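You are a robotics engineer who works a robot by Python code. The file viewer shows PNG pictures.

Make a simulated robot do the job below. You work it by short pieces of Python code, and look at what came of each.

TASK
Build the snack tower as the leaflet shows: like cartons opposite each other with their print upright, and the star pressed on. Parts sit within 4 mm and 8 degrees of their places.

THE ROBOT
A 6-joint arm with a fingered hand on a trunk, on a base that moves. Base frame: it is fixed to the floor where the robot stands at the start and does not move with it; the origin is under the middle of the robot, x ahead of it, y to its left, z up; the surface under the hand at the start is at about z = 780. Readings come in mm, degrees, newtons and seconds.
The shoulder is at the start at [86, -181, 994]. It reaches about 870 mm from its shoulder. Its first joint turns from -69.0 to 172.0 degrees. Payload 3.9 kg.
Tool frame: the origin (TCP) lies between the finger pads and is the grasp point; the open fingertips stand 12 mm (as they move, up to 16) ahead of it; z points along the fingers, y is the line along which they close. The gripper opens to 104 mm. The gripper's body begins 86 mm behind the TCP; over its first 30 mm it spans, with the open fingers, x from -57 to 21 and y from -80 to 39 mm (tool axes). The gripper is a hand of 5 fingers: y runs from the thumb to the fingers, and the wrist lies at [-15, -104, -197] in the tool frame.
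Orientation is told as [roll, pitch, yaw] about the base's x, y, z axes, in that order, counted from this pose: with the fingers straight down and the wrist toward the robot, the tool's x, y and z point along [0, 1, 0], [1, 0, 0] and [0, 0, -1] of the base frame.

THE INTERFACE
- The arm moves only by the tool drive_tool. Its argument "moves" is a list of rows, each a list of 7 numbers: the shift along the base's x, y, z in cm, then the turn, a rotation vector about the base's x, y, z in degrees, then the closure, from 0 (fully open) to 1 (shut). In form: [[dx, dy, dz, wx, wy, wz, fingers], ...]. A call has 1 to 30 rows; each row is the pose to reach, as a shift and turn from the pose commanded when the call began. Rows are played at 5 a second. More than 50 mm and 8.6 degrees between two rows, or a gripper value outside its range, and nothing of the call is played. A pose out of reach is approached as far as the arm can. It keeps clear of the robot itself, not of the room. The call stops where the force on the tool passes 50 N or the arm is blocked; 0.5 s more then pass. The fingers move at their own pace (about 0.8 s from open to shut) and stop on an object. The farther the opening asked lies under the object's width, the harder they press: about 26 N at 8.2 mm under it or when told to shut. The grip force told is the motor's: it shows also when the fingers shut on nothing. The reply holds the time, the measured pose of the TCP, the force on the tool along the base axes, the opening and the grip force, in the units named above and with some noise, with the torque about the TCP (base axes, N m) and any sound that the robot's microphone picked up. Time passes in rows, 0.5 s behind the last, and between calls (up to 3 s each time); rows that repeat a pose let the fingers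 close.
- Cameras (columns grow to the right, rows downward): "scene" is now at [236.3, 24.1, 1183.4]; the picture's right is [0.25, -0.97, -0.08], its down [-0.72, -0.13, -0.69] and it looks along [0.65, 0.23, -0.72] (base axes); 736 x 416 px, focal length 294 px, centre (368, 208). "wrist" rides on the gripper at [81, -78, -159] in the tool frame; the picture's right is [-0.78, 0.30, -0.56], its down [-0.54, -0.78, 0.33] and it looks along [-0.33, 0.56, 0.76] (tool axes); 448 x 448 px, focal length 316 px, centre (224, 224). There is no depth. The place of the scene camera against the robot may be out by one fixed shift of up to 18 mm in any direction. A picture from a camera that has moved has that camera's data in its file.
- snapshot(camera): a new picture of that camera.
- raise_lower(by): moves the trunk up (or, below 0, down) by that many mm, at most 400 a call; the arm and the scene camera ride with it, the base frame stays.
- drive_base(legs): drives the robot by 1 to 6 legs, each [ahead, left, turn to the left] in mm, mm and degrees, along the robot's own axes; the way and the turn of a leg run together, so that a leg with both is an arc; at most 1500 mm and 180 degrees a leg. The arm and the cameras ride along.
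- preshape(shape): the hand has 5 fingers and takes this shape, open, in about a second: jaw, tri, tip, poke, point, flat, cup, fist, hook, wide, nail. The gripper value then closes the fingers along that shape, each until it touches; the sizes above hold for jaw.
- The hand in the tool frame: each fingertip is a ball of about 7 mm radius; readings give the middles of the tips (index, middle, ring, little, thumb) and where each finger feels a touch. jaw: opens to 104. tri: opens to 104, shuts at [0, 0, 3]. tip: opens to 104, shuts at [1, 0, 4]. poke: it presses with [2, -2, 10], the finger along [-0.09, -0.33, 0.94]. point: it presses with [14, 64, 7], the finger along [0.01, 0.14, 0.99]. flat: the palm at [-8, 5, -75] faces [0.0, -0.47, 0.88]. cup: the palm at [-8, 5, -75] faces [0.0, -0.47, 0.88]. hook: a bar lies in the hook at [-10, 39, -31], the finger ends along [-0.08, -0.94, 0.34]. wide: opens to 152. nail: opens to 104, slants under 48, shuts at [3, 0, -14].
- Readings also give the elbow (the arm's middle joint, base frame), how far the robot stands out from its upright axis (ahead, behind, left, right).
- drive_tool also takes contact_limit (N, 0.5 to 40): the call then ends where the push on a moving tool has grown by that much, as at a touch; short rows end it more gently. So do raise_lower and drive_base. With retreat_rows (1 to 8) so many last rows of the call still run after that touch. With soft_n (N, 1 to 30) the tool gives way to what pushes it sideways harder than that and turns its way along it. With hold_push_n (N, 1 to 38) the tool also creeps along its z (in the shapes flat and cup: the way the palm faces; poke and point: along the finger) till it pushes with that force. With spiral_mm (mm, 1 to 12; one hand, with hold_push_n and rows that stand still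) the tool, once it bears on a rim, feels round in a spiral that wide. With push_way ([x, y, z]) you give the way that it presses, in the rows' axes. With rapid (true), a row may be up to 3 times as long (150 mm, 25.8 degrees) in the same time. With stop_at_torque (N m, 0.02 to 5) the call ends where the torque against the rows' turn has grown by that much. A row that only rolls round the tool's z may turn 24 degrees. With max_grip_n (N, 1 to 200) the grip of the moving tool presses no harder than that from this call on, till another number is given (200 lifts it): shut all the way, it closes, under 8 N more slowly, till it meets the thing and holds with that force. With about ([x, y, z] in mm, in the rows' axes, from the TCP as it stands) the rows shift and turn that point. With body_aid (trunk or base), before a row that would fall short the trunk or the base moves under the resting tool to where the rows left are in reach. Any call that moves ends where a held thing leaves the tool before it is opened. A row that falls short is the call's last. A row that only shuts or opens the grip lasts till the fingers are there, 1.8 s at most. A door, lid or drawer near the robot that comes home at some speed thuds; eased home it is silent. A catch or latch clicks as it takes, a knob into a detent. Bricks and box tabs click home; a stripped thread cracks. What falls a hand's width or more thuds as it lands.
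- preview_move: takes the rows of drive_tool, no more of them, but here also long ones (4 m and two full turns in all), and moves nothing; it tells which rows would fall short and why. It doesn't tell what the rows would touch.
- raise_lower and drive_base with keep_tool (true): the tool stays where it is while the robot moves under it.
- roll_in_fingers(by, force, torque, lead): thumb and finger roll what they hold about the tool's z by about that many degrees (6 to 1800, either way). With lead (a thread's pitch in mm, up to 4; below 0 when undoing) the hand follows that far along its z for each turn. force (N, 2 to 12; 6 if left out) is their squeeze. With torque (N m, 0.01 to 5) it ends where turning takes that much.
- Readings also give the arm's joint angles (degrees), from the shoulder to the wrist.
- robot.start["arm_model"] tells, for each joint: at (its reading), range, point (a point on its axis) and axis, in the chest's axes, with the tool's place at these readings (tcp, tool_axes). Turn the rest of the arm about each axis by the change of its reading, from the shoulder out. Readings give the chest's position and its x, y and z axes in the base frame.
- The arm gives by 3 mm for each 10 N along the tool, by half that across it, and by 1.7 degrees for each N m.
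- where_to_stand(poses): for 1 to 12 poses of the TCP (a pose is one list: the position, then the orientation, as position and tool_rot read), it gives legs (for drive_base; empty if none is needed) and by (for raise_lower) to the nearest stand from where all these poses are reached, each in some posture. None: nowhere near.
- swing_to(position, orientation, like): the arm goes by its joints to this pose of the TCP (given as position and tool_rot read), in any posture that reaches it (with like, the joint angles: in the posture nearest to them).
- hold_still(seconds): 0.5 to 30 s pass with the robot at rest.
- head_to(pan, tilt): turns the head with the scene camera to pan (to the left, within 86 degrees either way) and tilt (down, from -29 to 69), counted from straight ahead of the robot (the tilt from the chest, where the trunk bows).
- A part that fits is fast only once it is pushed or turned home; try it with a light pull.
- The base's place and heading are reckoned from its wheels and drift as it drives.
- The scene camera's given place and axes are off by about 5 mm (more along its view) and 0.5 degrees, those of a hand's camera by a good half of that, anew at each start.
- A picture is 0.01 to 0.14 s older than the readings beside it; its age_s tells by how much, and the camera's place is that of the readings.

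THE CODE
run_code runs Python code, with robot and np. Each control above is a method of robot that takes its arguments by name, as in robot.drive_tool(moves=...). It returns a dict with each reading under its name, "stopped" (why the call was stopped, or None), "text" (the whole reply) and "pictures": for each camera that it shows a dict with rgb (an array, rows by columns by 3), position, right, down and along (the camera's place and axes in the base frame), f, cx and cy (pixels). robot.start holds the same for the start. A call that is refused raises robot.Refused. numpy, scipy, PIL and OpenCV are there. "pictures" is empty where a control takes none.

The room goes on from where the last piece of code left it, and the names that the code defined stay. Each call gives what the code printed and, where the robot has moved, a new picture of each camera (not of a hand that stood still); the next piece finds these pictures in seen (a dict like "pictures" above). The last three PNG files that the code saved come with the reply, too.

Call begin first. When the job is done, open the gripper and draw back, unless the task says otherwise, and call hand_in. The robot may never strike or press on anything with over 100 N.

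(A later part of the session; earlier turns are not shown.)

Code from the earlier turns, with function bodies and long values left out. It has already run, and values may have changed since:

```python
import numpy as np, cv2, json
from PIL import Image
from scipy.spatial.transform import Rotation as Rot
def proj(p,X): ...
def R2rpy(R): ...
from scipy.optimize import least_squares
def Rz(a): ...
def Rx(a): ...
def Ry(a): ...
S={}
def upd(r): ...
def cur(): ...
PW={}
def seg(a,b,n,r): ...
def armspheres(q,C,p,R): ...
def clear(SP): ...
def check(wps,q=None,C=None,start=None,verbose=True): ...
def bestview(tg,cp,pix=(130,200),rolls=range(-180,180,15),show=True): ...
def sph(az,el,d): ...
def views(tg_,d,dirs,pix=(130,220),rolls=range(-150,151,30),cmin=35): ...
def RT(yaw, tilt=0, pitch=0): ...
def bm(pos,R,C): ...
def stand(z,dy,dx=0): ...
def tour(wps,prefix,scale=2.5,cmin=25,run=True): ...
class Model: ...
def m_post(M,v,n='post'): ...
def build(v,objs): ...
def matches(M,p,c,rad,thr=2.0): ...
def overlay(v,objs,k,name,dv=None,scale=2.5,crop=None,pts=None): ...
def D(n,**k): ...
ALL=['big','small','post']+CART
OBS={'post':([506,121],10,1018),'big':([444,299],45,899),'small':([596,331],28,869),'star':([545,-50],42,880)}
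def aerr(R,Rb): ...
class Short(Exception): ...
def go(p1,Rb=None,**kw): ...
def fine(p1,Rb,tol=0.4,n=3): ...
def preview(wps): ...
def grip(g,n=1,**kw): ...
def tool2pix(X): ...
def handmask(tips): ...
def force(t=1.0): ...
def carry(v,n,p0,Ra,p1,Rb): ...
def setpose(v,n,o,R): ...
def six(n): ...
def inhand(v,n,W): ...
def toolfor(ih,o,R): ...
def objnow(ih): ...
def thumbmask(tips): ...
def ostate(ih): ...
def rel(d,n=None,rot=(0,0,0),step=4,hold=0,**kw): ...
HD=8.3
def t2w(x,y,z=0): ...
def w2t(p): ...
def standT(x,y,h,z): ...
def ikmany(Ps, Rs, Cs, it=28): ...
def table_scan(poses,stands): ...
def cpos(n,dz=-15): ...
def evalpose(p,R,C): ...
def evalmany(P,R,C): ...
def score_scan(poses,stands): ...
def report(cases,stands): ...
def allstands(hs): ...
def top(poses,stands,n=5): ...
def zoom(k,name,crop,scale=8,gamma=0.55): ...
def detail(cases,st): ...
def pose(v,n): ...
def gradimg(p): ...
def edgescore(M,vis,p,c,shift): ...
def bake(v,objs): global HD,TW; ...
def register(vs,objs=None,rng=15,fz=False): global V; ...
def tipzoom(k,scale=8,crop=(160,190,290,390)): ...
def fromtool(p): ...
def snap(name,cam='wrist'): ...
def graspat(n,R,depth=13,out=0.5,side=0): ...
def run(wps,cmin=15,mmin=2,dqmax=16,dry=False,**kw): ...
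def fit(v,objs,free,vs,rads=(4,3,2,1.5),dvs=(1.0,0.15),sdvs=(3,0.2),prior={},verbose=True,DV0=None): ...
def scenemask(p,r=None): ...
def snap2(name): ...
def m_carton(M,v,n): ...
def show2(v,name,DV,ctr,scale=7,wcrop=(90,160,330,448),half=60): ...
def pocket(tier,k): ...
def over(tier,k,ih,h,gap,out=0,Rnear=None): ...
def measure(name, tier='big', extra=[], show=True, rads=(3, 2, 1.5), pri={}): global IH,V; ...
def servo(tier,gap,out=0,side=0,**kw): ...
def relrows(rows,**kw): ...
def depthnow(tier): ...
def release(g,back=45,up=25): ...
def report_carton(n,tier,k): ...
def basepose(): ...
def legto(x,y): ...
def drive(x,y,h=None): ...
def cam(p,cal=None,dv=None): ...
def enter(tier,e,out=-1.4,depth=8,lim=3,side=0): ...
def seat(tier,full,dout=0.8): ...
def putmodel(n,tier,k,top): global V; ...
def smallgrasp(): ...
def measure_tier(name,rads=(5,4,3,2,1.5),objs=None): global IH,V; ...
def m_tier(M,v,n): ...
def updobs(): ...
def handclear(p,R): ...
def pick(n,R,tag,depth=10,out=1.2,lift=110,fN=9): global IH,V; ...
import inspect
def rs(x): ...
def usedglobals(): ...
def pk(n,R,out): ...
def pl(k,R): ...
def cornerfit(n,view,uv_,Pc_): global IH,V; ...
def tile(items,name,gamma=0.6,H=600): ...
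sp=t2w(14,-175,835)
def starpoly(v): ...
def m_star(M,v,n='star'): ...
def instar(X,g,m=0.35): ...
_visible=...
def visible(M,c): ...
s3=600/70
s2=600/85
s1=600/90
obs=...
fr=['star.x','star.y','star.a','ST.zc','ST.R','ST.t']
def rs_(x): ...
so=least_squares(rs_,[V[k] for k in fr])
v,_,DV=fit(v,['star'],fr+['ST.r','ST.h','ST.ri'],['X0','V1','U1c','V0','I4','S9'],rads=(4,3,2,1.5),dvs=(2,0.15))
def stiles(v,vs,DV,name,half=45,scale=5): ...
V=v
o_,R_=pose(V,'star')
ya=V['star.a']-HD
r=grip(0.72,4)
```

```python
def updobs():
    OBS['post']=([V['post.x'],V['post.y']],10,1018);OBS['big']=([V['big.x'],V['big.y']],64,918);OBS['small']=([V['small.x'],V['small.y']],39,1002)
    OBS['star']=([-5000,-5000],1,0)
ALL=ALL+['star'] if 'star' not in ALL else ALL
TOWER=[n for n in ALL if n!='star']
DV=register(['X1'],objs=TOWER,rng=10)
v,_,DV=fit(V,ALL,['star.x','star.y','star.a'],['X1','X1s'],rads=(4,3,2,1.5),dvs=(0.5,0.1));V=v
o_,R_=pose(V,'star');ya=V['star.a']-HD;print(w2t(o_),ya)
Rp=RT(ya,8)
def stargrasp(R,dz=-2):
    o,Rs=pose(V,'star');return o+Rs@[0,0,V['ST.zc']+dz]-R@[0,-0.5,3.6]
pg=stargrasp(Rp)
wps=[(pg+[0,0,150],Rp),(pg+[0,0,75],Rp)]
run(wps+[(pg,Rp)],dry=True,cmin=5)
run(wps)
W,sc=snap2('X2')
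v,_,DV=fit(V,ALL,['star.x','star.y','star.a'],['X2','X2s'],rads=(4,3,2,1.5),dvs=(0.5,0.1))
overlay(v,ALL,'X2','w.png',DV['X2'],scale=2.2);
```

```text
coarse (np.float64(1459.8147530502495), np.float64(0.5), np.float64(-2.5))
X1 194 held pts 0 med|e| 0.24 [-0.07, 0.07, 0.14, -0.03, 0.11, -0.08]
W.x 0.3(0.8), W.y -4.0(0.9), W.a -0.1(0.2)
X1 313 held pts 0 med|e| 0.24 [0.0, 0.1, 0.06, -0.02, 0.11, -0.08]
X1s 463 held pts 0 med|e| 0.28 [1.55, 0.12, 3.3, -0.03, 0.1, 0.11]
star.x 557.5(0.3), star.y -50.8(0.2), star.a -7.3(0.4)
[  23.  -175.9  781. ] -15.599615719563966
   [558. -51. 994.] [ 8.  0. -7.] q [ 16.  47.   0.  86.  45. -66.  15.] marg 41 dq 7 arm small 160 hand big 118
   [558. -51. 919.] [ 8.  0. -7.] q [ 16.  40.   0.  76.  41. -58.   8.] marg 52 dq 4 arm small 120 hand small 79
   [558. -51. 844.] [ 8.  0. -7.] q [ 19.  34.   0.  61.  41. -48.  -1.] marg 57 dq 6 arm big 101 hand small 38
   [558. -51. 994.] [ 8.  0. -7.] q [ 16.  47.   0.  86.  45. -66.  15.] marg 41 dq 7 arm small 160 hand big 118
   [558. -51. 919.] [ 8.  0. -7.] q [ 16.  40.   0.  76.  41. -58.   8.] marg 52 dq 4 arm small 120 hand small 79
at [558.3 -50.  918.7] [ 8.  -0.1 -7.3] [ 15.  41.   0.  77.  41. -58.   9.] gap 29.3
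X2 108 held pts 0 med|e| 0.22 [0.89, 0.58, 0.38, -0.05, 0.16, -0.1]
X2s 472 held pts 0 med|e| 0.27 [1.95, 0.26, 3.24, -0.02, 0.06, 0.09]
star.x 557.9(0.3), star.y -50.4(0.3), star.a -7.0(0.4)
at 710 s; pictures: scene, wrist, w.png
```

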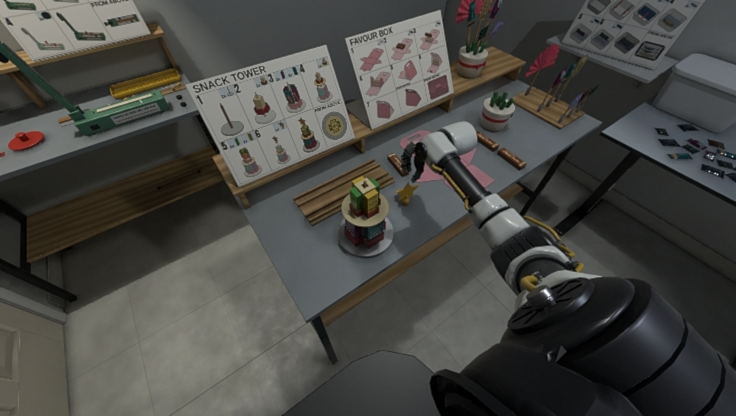

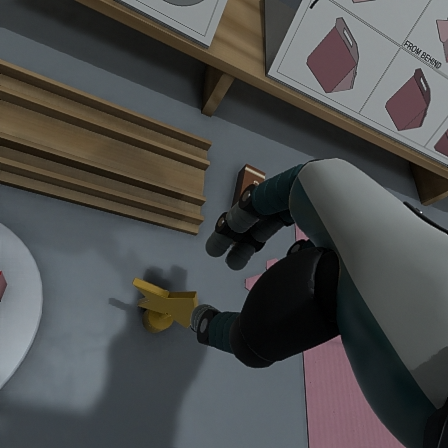

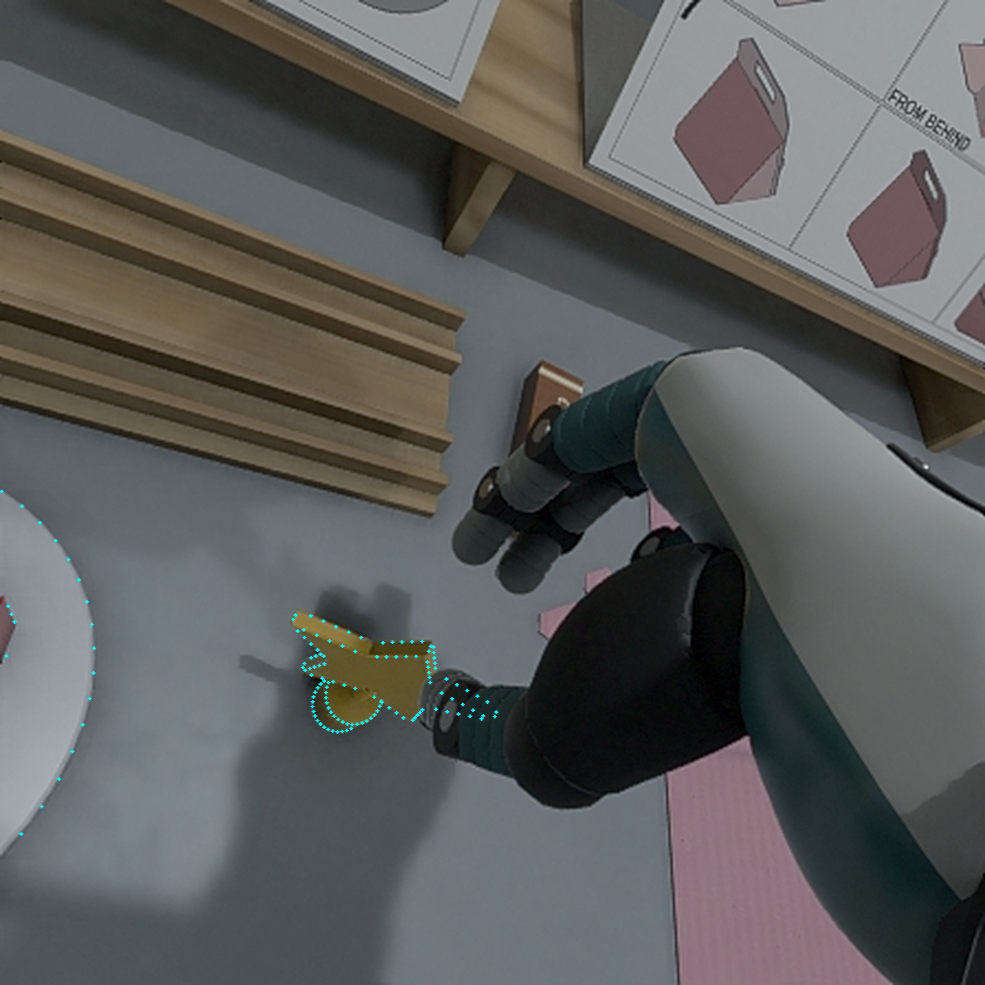

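```python
V=v;pg=stargrasp(Rp)
for tgt,st in((pg+[0,0,40],8),(pg,6)):
    r=go(tgt,Rp,step=st,contact_limit=2.5)
    if r['stopped']: raise Short()
W,sc=snap2('X3')
v,_,DV=fit(V,['star'],['star.x','star.y','star.a'],['X3'],rads=(3,2,1.5),dvs=None)
ih=inhand(v,'star',W);tips=np.array(W['tips'])[[0,1,4]]
print('tips in star frame',(tips-ih[0])@ih[1])
overlay(v,['star'],'X3','w.png',scale=5,crop=(120,200,300,380));
```

```text
go: None p [558.5 -52.3 884. ] err [ 0.2 -1.4 -0.3] rot [ 8.  -0.1 -7.3] aerr [-0.  -0.1 -0. ] F [-0.2, -0.1, 0.4] gap 29.3 0.1 q [ 16.  38.   0.  71.  41. -54.   5.]
go: None p [557.9 -51.  844.5] err [-0.4 -0.1  0.2] rot [ 8.   0.  -7.3] aerr [ 0. -0. -0.] F [-0.2, -0.7, 0.5] gap 29.3 0.0 q [ 18.  35.   0.  63.  41. -49.  -0.]
X3 94 held pts 0 med|e| 0.28 [-0.0, 0.0, 0.0, 0.0, 0.0, -0.0]
star.x 557.8(0.1), star.y -49.1(0.1), star.a -7.2(0.3)
tips in star frame [[ 22.7   6.2  60.7]
 [ 23.8 -11.   57.6]
 [-21.5  -1.9  60. ]]
at 714 s; pictures: scene, wrist, w.png
```

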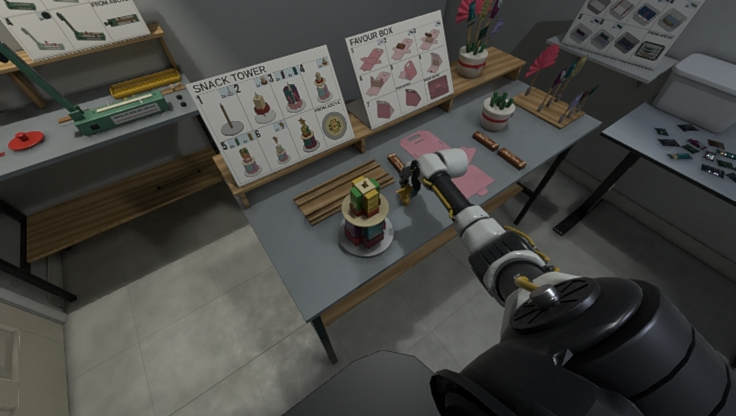

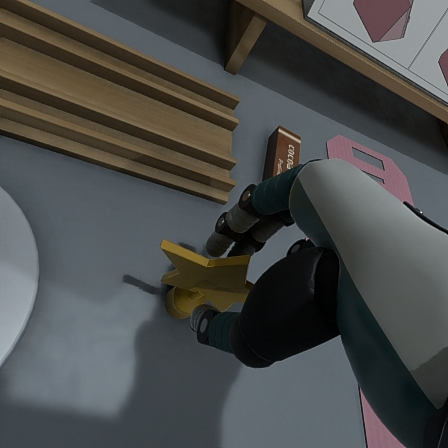

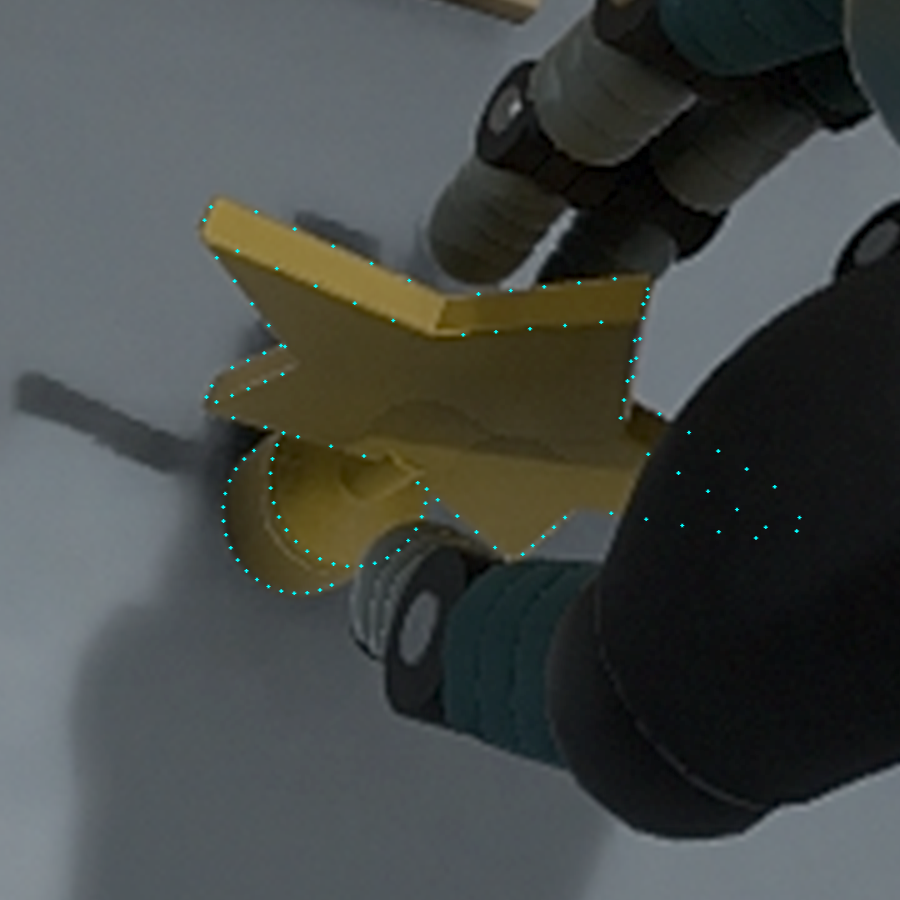

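```python
o_,Rs=pose(v,'star');rel(Rs@[-0.9,2.1,0],n=1,hold=1)
grip(0.86,3)
W,sc=snap2('X4')
v,_,DV=fit(v,['star'],['star.x','star.y','star.a'],['X4'],rads=(3,2,1.5),dvs=None)
ih=inhand(v,'star',W);tips=np.array(W['tips'])[[0,1,4]]
print('tips in star frame',(tips-ih[0])@ih[1])
overlay(v,['star'],'X4','w.png',scale=5,crop=(120,200,300,380));
```

```text
grip None gap 12.9 gf 0.1 F [-1.2, 0.2, -0.2] tips [[8.8, 13.6, 4.7], [-9.3, 14.7, 3.8], [-25.9, -6.9, -55.1], [-36.5, -7.8, -60.6], [0.4, -14.4, 2.6]] []
X4 87 held pts 0 med|e| 0.25 [-0.0, 0.0, 0.0, 0.0, -0.0, 0.0]
star.x 557.9(0.1), star.y -48.1(0.1), star.a -6.7(0.4)
tips in star frame [[ 14.4   7.9  58.4]
 [ 15.3 -10.1  56.8]
 [-13.7  -0.4  59.3]]
at 717 s; pictures: scene, wrist, w.png
```

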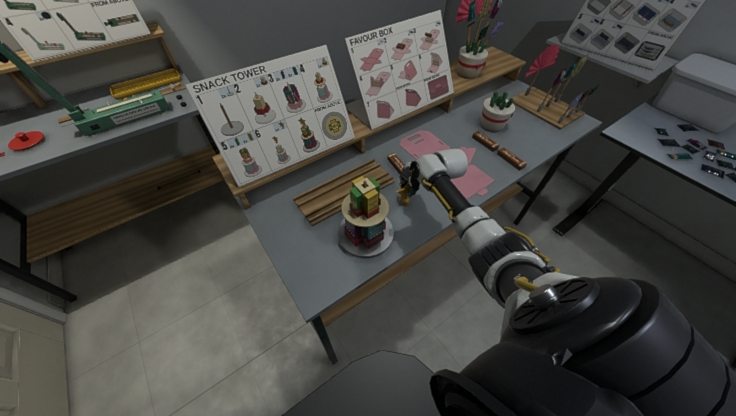

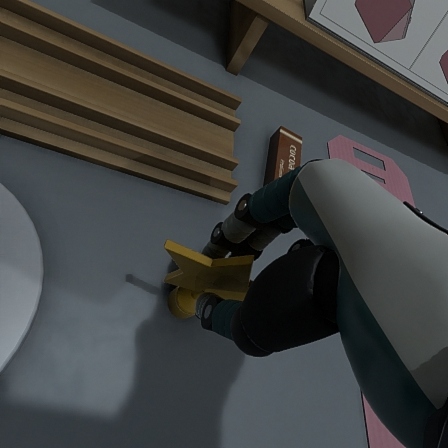

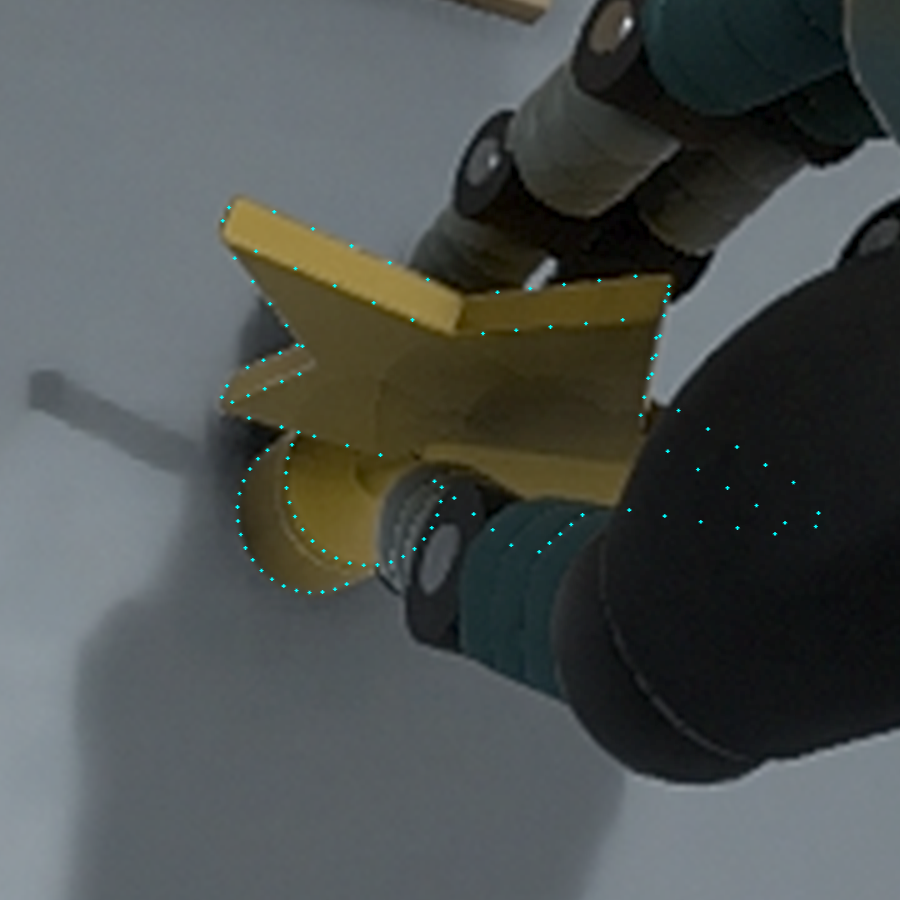

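```python
V=v
r=grip(1.0,4,max_grip_n=7)
r=grip(1.0,3,max_grip_n=200)
S['held']='star'
W=snap('X5')
v,_,DV=fit(V,['star'],six('star'),['X5'],rads=(3,2,1.5),dvs=None,prior={'star.z':1,'star.rx':2,'star.ry':2})
IH=inhand(v,'star',W)
p_,R_=cur();r=go(p_+[0,0,20],R_,step=5,contact_limit=5);print(force(0.5))
if r['stopped']: raise Short()
r=go(p_+[0,0,90],R_,step=12);print(force(0.5))
W=snap('X6');v=setpose(V,'star',W['tp']+W['tR']@IH[0],W['tR']@IH[1])
v,_,DV=fit(v,['star'],six('star'),['X6'],rads=(3,2,1.5),dvs=None,prior={'star.z':2,'star.rx':2,'star.ry':2})
IH=inhand(v,'star',W);V=v;tips=np.array(W['tips'])[[0,1,4]]
print('in hand',IH[0],ostate(IH),'tips in star frame',(tips-IH[0])@IH[1])
overlay(v,['star'],'X6','w.png',scale=7,crop=(140,220,280,340));
```

```text
grip None gap 2.9 gf 7.0 F [0.4, -0.3, -0.1] tips [[8.6, 6.1, 3.3], [-9.8, 7.8, 3.8], [-24.3, -7.4, -61.9], [-36.2, -6.5, -66.7], [-0.8, -10.2, 3.0]] ['touch: [[8.3, 1.4, 3.3], [-10.0, 2.7, 3.6], -, -, [-0.7, -4.4, 2.9]]']
grip None gap 0.3 gf 25.8 F [0.3, 0.4, 0.3] tips [[12.0, 4.4, 3.4], [-9.3, 7.3, 4.0], [-25.0, -4.9, -65.4], [-36.8, -5.0, -69.6], [-0.6, -8.4, 2.4]] ['touch: [[10.9, 0.7, 3.1], [-9.8, 3.5, 3.7], -, -, [-0.2, -4.7, 2.2]]']
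X5 39 held pts 39 med|e| 0.32 [0.0, -0.0, -0.0, -0.0, 0.0, -0.0]
star.x 557.9(0.4), star.y -47.1(0.3), star.z 780.9(0.9), star.a -9.6(1.0), star.rx 1.8(0.2), star.ry -2.0(0.5)
go: None p [557.9 -49.3 864. ] err [-0.3 -0.1  0.9] rot [ 8.  -0.1 -7.3] aerr [-0.  -0.1  0. ] F [0.1, 0.5, -0.3] gap 0.7 26.3 q [ 17.  36.   0.  68.  40. -51.   3.]
[ 0.4 -0.3 -0.2]
go: None p [558.3 -48.6 933.1] err [0.1 0.6 0. ] rot [ 8.  -0.1 -7.3] aerr [-0.  -0.1  0. ] F [0.1, 0.5, -0.4] gap 0.2 25.6 q [ 15.  42.   0.  80.  42. -59.  11.]
[-0.   0.1 -0.3]
X6 39 held pts 39 med|e| 0.35 [-0.0, 0.0, 0.0, 0.0, -0.0, 0.0]
star.x 557.4(0.4), star.y -45.3(0.4), star.z 871.8(0.8), star.a -3.8(1.5), star.rx 1.6(0.3), star.ry 0.2(0.7)
in hand [-4.9 -1.5 60.9] ([557.2, -45.0, 871.8], [-3.9, 1.6, 0.2]) tips in star frame [[  7.1   6.4  57.1]
 [  7.3 -10.2  57.1]
 [ -8.5  -0.8  59.1]]
at 724 s; pictures: scene, wrist, w.png
```

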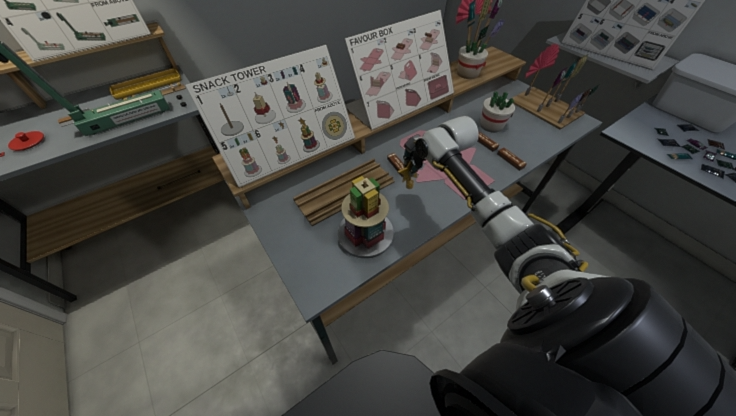

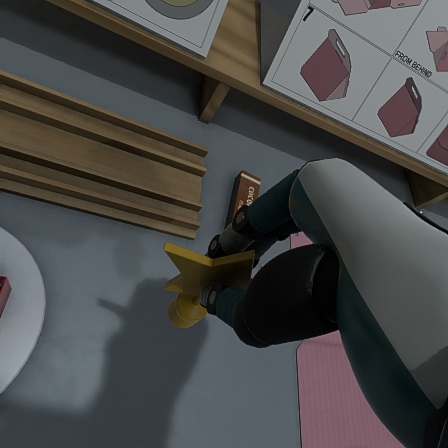

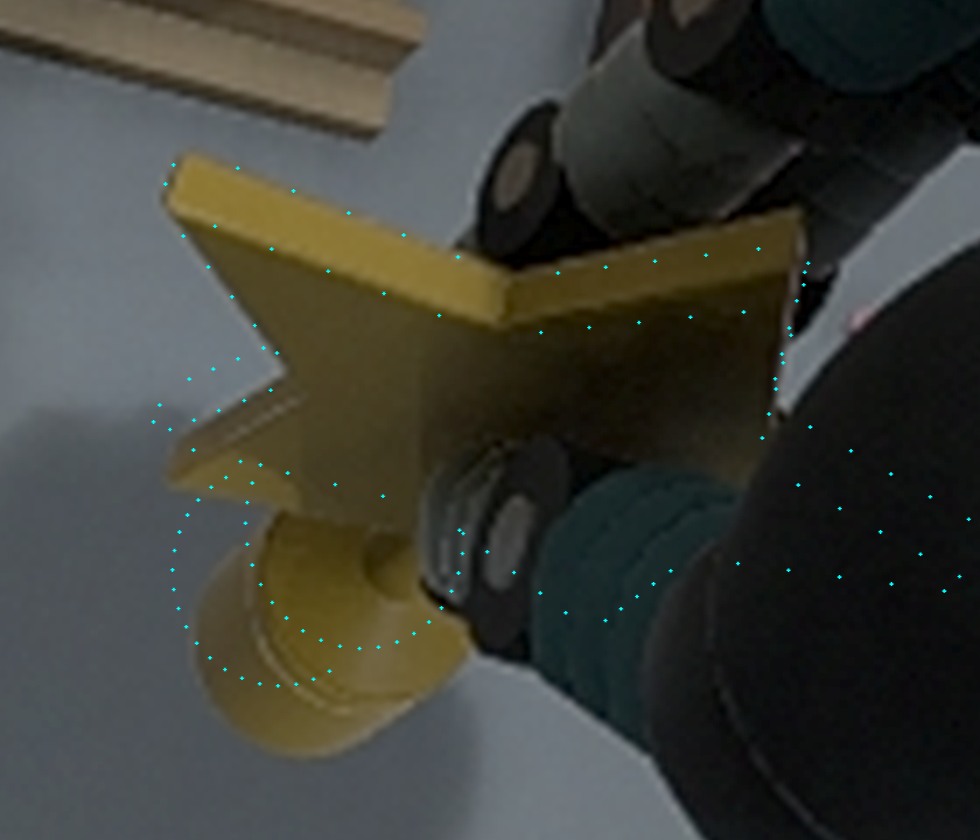

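```python
def starmask(tips):
    m=np.zeros((448,448),np.uint8)
    cv2.fillPoly(m,[np.array([(448,220),(400,192),(345,156),(300,156),(286,200),(305,244),(280,252),(262,266),(246,286),(232,284),(221,285),(219,281),(207,281),(199,289),(198,303),(206,314),(216,317),(232,328),(245,350),(270,350),(340,342),(345,370),(385,448),(448,448)],np.int32)],1)
    return m
W=PW['X6'];W['mask']=starmask(0)
pts=[((165,200),-1,2),((190,152),1,2),((797,263),-1,0),((802,207),1,0),((167,484),-1,4),((502,327),-1,1),((512,272),1,1)]
def rs_(x):
    v=dict(V);v.update(zip(six('star'),x));o,R=pose(v,'star');P=starpoly(v)
    e=[proj(cam(W),o+R@[s*v['ST.t']/2,*P[i]])[0]-(np.array(u)/7+[140,220]) for u,s,i in pts]
    e.append(proj(cam(W),o)[0]-(np.array((300,650))/7+[140,220]))
    return np.concatenate(e)
so=least_squares(rs_,[V[k] for k in six('star')]);print(so.x.round(1),so.fun.round(1))
v=dict(V);v.update(zip(six('star'),so.x))
v,_,DV=fit(v,['star'],six('star')+['ST.h'],['X6'],rads=(2,1.5),dvs=None,prior={'star.z':3,'star.rx':3,'star.ry':3})
ih=inhand(v,'star',W);tips=np.array(W['tips'])[[0,1,4]]
print('in hand',ih[0],ostate(ih),'tips in star frame',(tips-ih[0])@ih[1])
overlay(v,['star'],'X6','w.png',scale=7,crop=(140,220,280,340))
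tile([('X4',(150,230,270,340)),('X5',(150,230,270,340)),('X6',(150,230,270,340))],'a.png',H=480)
```

```text
[551.  -50.1 870.6  -5.4  -1.7   5.6] [ 0.3  0.2 -0.  -0.5 -0.6 -0.   0.4 -0.4 -0.3  0.3 -0.4  0.3  0.5  0.4
  0.1 -0.3]
X6 93 held pts 93 med|e| 0.21 [-0.0, 0.0, 0.0, -0.0, -0.0, 0.0]
star.x 551.2(0.2), star.y -50.0(0.2), star.z 871.5(0.8), star.a -4.6(0.5), star.rx -1.8(0.2), star.ry 5.3(0.3), ST.h 18.5(0.6)
in hand [-10.3  -7.   60.4] ([551.0, -49.7, 871.5], [-4.7, -1.7, 5.3]) tips in star frame [[ 7.6  8.4 58.8]
 [ 8.1 -8.2 57.8]
 [-7.9  0.8 58.9]]
at 724 s; pictures: w.png, a.png
```

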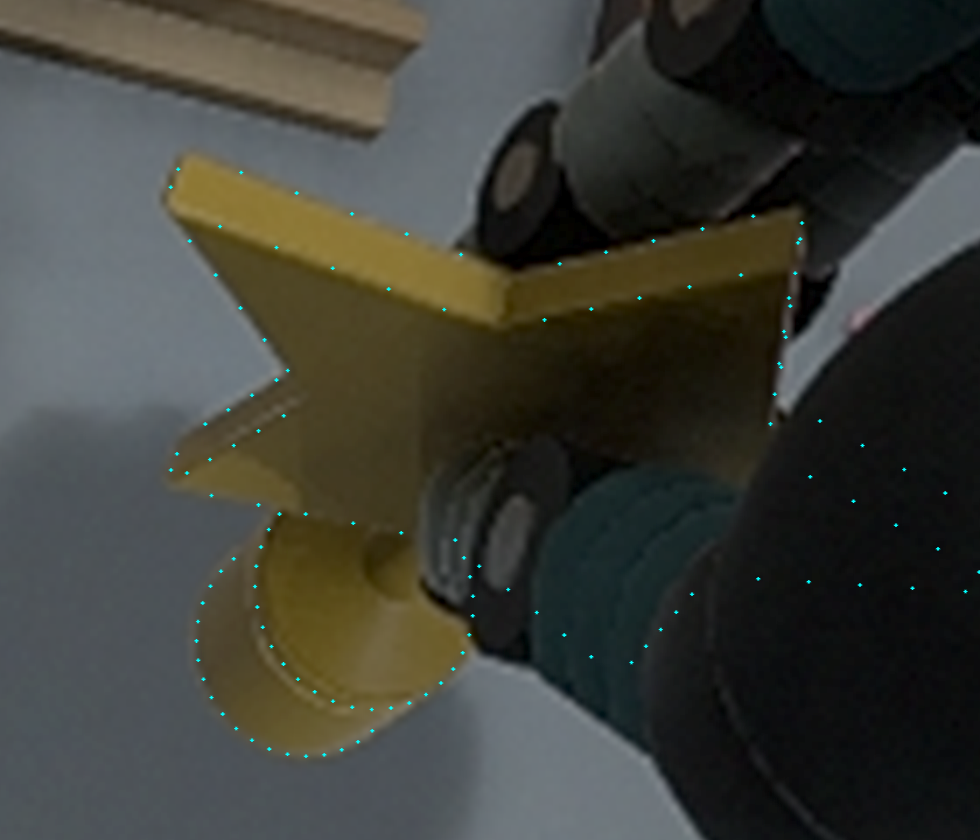

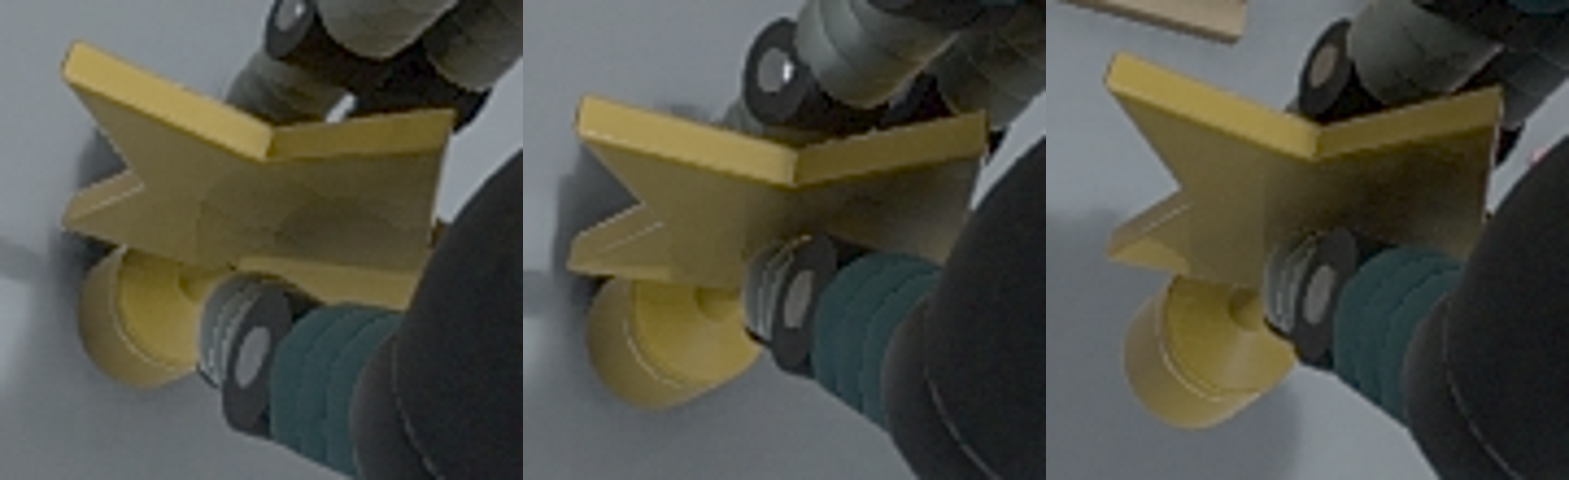

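```python
V=v;IH=ih
def starfit(name,show=False):
    global V,IH
    W=snap(name);W['mask']=starmask(0);best_=None
    for da,dry_,drx in [(0,0,0),(-5,0,0),(5,0,0),(0,-3,0),(0,3,0)]:
        o,R=W['tp']+W['tR']@IH[0],W['tR']@IH[1];piv=o+R@[0,0,58.5];R2=R@Rz(da)@Ry(dry_)@Rx(drx)
        v=setpose(V,'star',piv-R2@[0,0,58.5],R2)
        v,_,_=fit(v,['star'],six('star'),[name],rads=(3,2,1.5),dvs=None,prior={'star.z':2,'star.rx':3,'star.ry':3},verbose=False)
        M=build(v,['star']);c=cam(W);idx,q,nr=matches(M,W,c,1.5);e=((proj(c,M.P[idx])-q)*nr).sum(1);sc=np.exp(-0.5*(e/0.4)**2).sum()
        if best_ is None or sc>best_[0]: best_=(sc,v)
        if sc>68 and da==0 and dry_==0: break
    V=best_[1];IH=inhand(V,'star',W)
    print(name,'score %.0f'%best_[0],IH[0],np.round(Rot.from_matrix(RT(0,8)@IH[1]@Rz(-HD)).as_euler('ZXY',degrees=True),1),np.array(W['tips'])[[0,1,4]].ravel(),S['r']['grip_force'])
    return W
for i in range(5):
    force(0.7);starfit('X7_%d'%i)
overlay(V,['star'],'X7_4','w.png',scale=7,crop=(140,220,280,340));
```

```text
X7_0 score 72 [-9.8 -7.4 59. ] [ 2.6 -2.6  4.7] [ 8.3  5.5  4.9 -8.2  6.7  3.1  0.4 -9.6  2. ] 26.3
X7_1 score 72 [-9.7 -7.5 58.6] [ 2.6 -2.6  4.5] [ 8.3  5.5  4.9 -8.2  6.7  3.1  0.4 -9.6  2. ] 26.1
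X7_2 score 73 [-9.7 -7.5 58.5] [ 2.6 -2.6  4.5] [ 8.3  5.5  4.9 -8.2  6.7  3.1  0.4 -9.6  2. ] 26.7
X7_3 score 72 [-9.9 -7.4 58.6] [ 3.  -2.6  4.5] [ 8.3  5.5  4.9 -8.2  6.7  3.1  0.4 -9.6  2. ] 26.3
X7_4 score 72 [-9.9 -7.4 58.6] [ 3.  -2.6  4.5] [ 8.3  5.5  4.9 -8.2  6.7  3.1  0.4 -9.6  2. ] 26.2
at 730 s; pictures: scene, wrist, w.png
```

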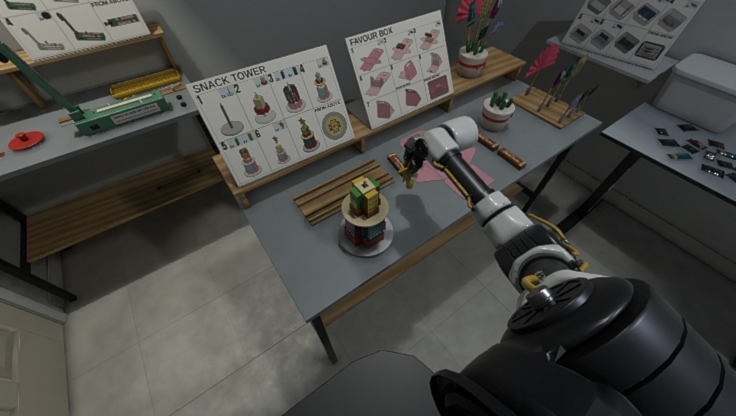

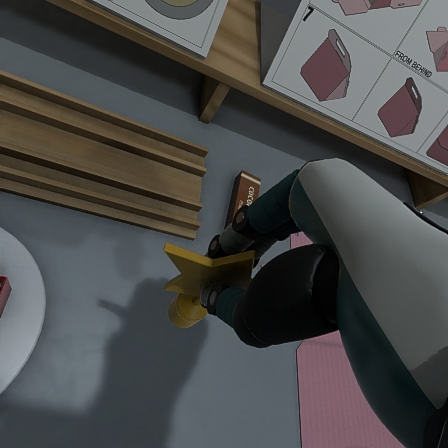

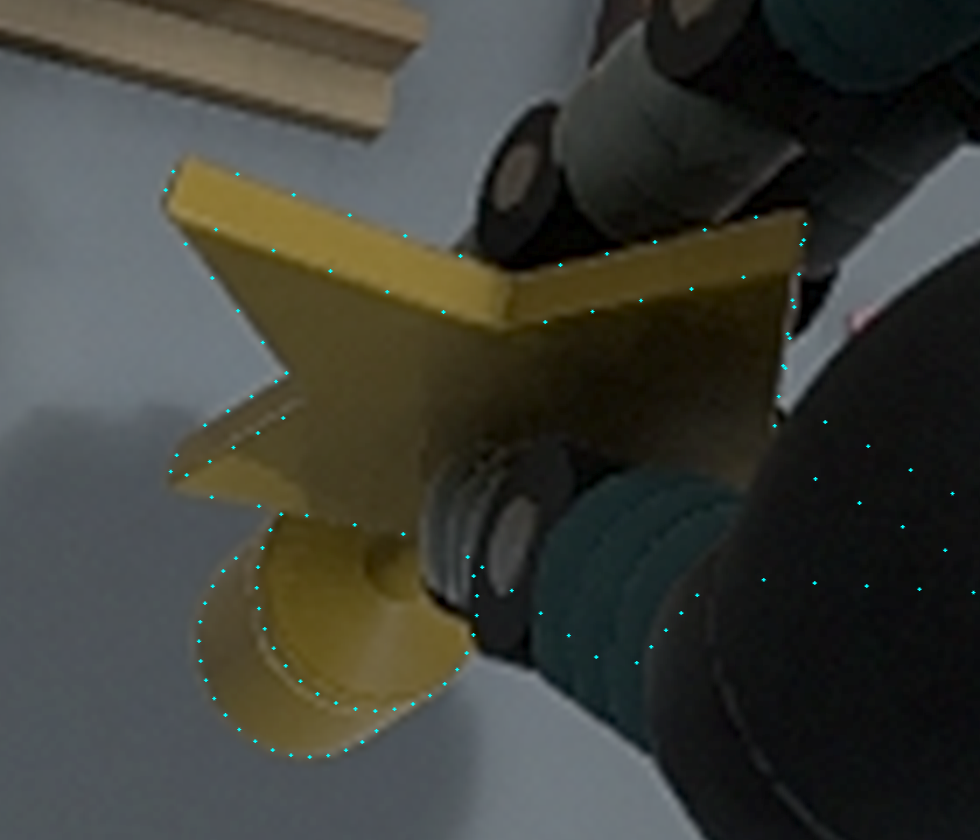

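```python
S['held']=None
v=dict(V);v.update(D('star',x=557.8,y=-49.5,z=781,a=-7.1,rx=0,ry=0))
vs=['X4','X3','X2','X1','X0','V1','U1c','V0','I4','S9']
DV0={'X0':np.array([1.69,1.03,-1.62,0,0,0]),'V1':np.array([0.34,-2.38,0.62,.15,0,.1]),'U1c':np.array([-2.87,-.22,-1,0,-.06,.1]),'V0':np.array([-.3,-.9,.1,0,-.07,0]),'I4':np.array([-1.8,-2.4,.1,.1,-.05,0]),'S9':np.array([-.9,1.1,-.3,0,0,0])}
for k in DV0: DV0[k][:3]+=[1.1,1.0,0]
v,_,DV=fit(v,['star'],['star.a','ST.zc','ST.R','ST.t','ST.r','ST.h','ST.ri'],vs,rads=(3,2,1.5),dvs=(2,0.15),DV0=DV0)
stiles(v,['X4','X3','X2','I4','U1c','V0'],DV,'a.png',half=55,scale=5)
S['held']='star';vshape={k:v[k] for k in v if k.startswith('ST.')};print(vshape)
```

```text
X4 87 held pts 0 med|e| 0.22 [0.9, 0.55, 0.35, -0.02, 0.05, 0.01]
X3 93 held pts 0 med|e| 0.23 [-0.24, 0.55, 0.79, 0.04, 0.09, -0.0]
X2 91 held pts 0 med|e| 0.22 [0.75, 0.72, 0.28, -0.01, 0.02, -0.01]
X1 118 held pts 0 med|e| 0.23 [0.36, -0.42, -0.14, 0.05, -0.01, -0.02]
X0 121 held pts 0 med|e| 0.13 [1.55, -0.01, -1.2, -0.02, 0.05, -0.01]
V1 114 held pts 0 med|e| 0.17 [0.98, -2.91, 1.01, 0.18, 0.04, 0.11]
U1c 107 held pts 0 med|e| 0.18 [-1.67, -0.21, -0.49, 0.01, -0.03, 0.09]
V0 123 held pts 0 med|e| 0.14 [0.1, -1.73, 0.64, 0.03, -0.06, -0.02]
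I4 118 held pts 0 med|e| 0.14 [-2.97, -2.09, -0.0, 0.09, -0.08, -0.06]
S9 118 held pts 0 med|e| 0.17 [-2.03, 1.18, -0.69, -0.04, -0.07, -0.06]
star.a -7.0(0.1), ST.zc 61.5(0.3), ST.R 41.0(0.1), ST.t 5.2(0.1), ST.r 11.6(0.1), ST.h 21.7(0.3), ST.ri 20.5(0.1)
{'ST.r': np.float64(11.642302892491076), 'ST.h': np.float64(21.694753029411658), 'ST.zc': np.float64(61.45628350631893), 'ST.R': np.float64(40.95146928398733), 'ST.ri': np.float64(20.47705127681555), 'ST.t': np.float64(5.23782610803666)}
at 730 s; pictures: a.png
```

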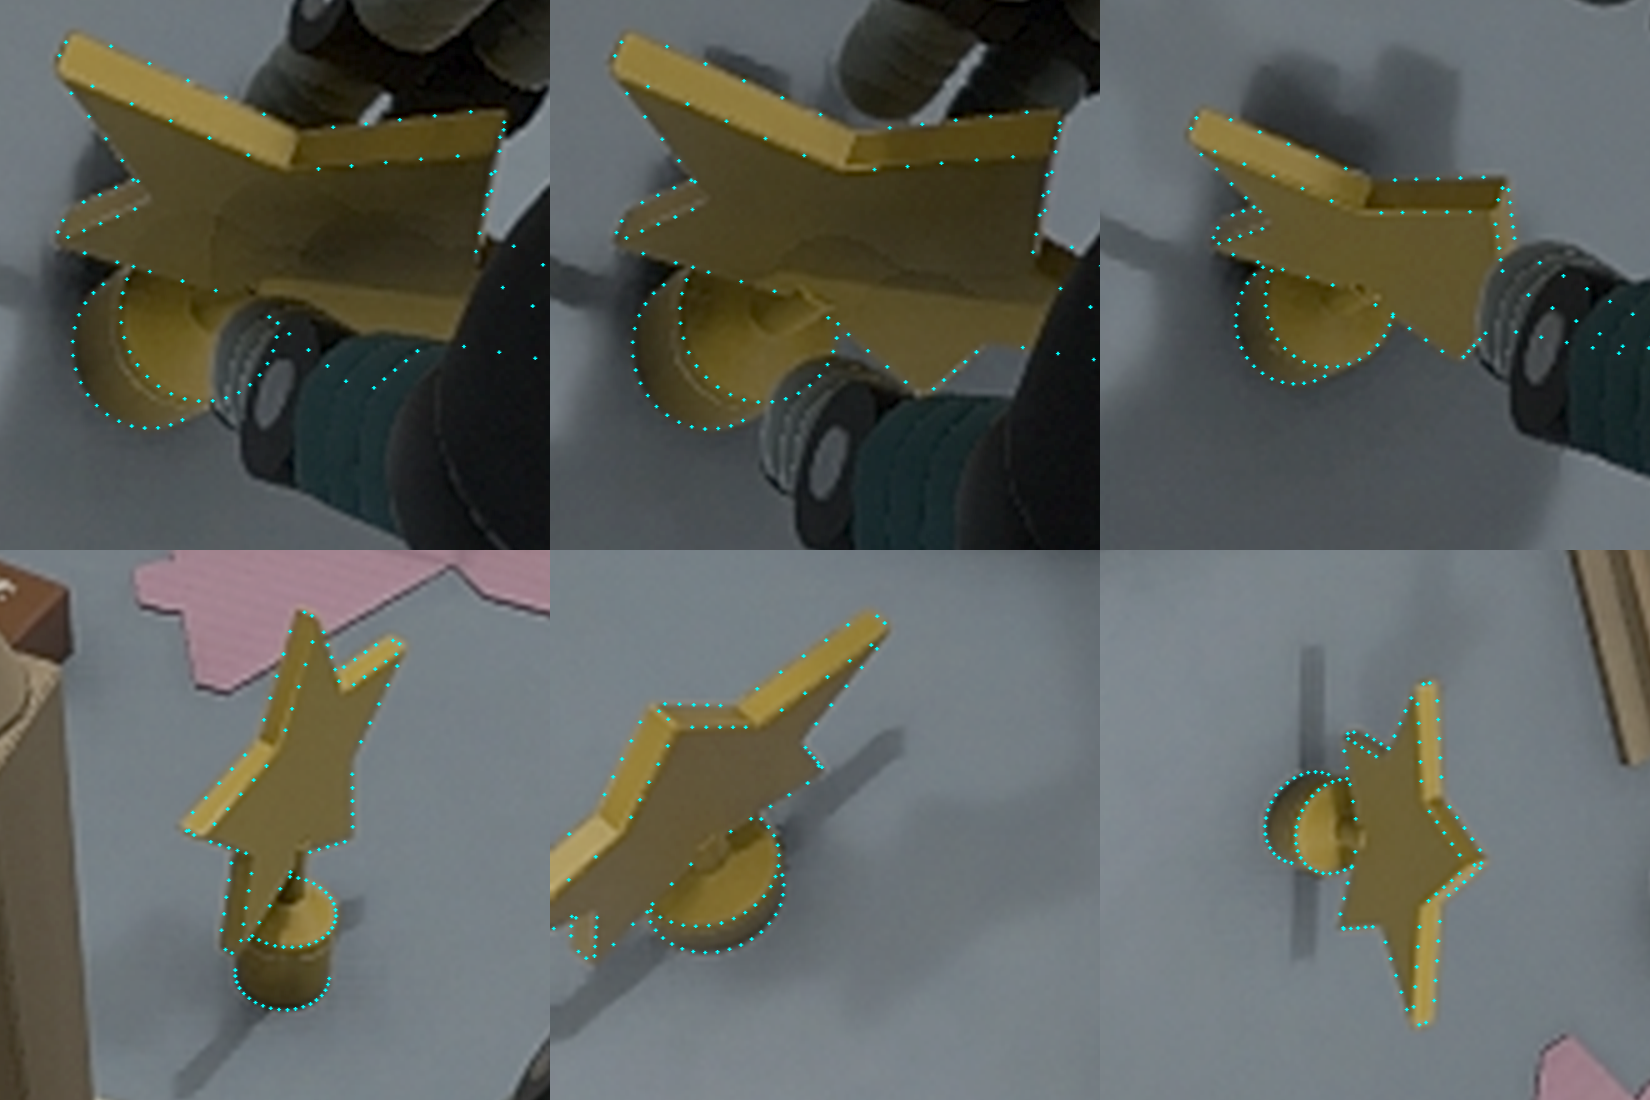

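```python
V.update(vshape)
W=starfit('X8')
overlay(V,['star'],'X8','w.png',scale=7,crop=(140,220,280,340))
def starover(gap,dx=0,dy=0):
    o,R=pose(V,'post');Rs=Rz(V['small.a'])
    return toolfor(IH,o+[dx,dy,V['post.top']+gap],Rs)
ph,Rh=starover(25);print(ph,R2rpy(Rh))
p_,R_=cur()
wps=[(np.r_[p_[:2],1020],Rh),(t2w(10,-175,1095),Rh)]
run(wps)
drive(-482,445)
print(w2t(cur()[0]))
```

```text
X8 score 65 [-10.   -7.3  59. ] [ 2.8 -2.6  4.6] [ 8.3  5.5  4.9 -8.2  6.7  3.1  0.4 -9.6  2. ] 25.8
[ 511.6  119.5 1103.7] [10.2 -4.8  5.6]
   [ 558.  -49. 1020.] [10. -5.  6.] q [ 15.  54.   0.  86.  63. -61.   0.] marg 54 dq 5 arm small 138 hand big 99
   [ 545.  -52. 1095.] [10. -5.  6.] q [ 13.  65.   0.  94.  70. -62.   9.] marg 50 dq 3 arm small 201 hand small 128
at [ 544.3  -52.6 1095.9] [ 9.9 -4.9  5.9] [ 11.  68.   0.  96.  72. -60.  10.] gap 0.1
None (array([-475.7,  447.7]), np.float64(-0.21035780355460432)) [536.0, 314.0, 284.0, 593.0] [533.4, 56.5, 1096.6]
[  14.6  -66.2 1096.6]
at 736 s; pictures: scene, wrist, w.png
```

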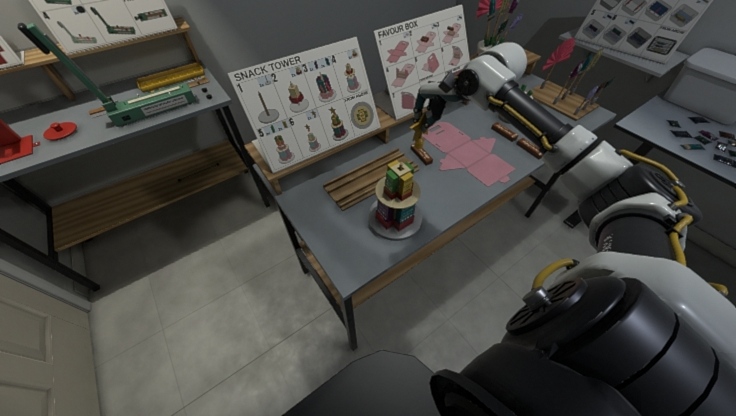

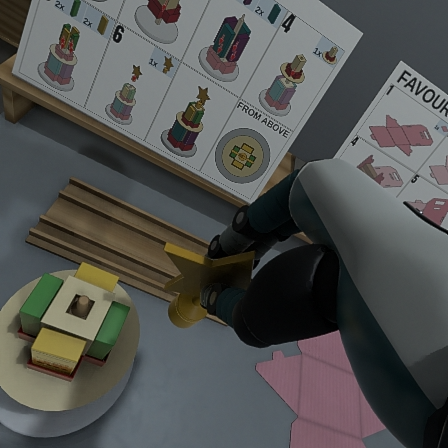

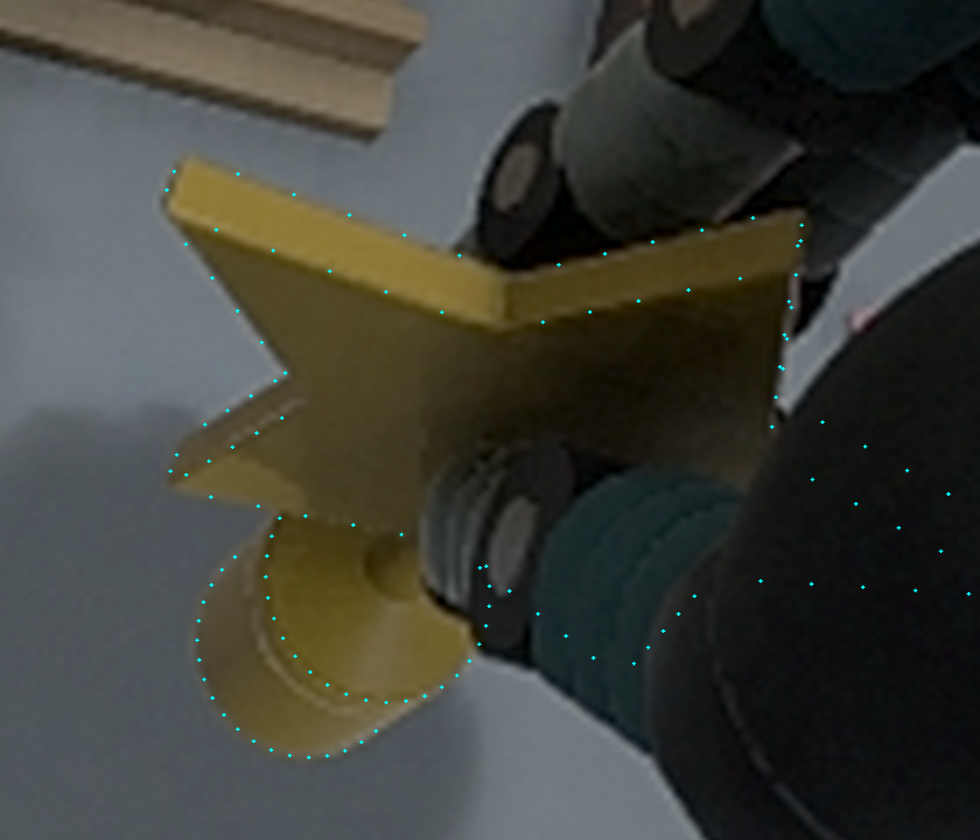

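```python
W=snap('Y0');W['mask']=starmask(0);V=setpose(V,'star',W['tp']+W['tR']@IH[0],W['tR']@IH[1])
DV=register(['Y0'],objs=TOWER,rng=10)
def smeasure(name,extra=[],pri={},show=True,rads=(3,2,1.5)):
    global V,IH
    n='star';W,sc=snap2(name);W['mask']=starmask(0)
    v=setpose(V,n,W['tp']+W['tR']@IH[0],W['tR']@IH[1]);v.update(D('W',x=0,y=0,z=0,a=0))
    pr={n+'.ry':2,n+'.rx':1.5,n+'.z':1.5,n+'.x':2,n+'.y':2,n+'.a':2,'W.x':3,'W.y':3,'W.z':1.5,'W.a':0.3};pr.update(pri)
    v,_,DV=fit(v,ALL,six(n)+['W.x','W.y','W.z','W.a']+extra,[name,name+'s'],rads=rads,dvs=(0.01,0.05),sdvs=(3,0.15),prior=pr)
    V=bake(v,ALL);updobs();IH=inhand(V,n,W);S['W']=W
    o,R=pose(V,n);c=pose(V,'post')[0]+[0,0,V['post.top']];Rk=Rz(V['small.a']);e=Rk.T@(o-c)
    print('socket vs peg top (back,left,up)',np.round(e,1),'yaw,rx,ry',np.round(Rot.from_matrix(Rk.T@R).as_euler('ZXY',degrees=True),1),'IH',IH[0])
    if show: show2(V,name,DV,(c+o)/2+[0,0,15],half=45,scale=9,wcrop=(60,200,300,448))
    return e
e=smeasure('Y1')
```

```text
coarse (np.float64(1851.3383838810332), np.float64(0.5), np.float64(2.0))
Y0 260 held pts 0 med|e| 0.28 [-0.04, 0.04, 0.07, 0.09, 0.03, 0.05]
W.x 0.6(0.8), W.y 2.5(0.8), W.a 0.2(0.2)
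Y1 353 held pts 90 med|e| 0.24 [0.0, -0.0, -0.0, 0.03, 0.01, 0.01]
Y1s 416 held pts 77 med|e| 0.28 [1.74, 0.44, 1.33, -0.03, -0.01, 0.08]
star.x 531.8(0.3), star.y 56.3(0.2), star.z 1035.4(0.6), star.a 8.5(0.5), star.rx 0.2(0.2), star.ry -0.0(0.2), W.x -0.7(0.2), W.y -0.1(0.2), W.z -0.0(0.3), W.a 0.1(0.1)
socket vs peg top (back,left,up) [ 12.3 -68.6  16.9] yaw,rx,ry [-0.2  0.2 -0. ] IH [-10.1  -7.   59.7]
at 737 s; pictures: scene, wrist, o.png
```

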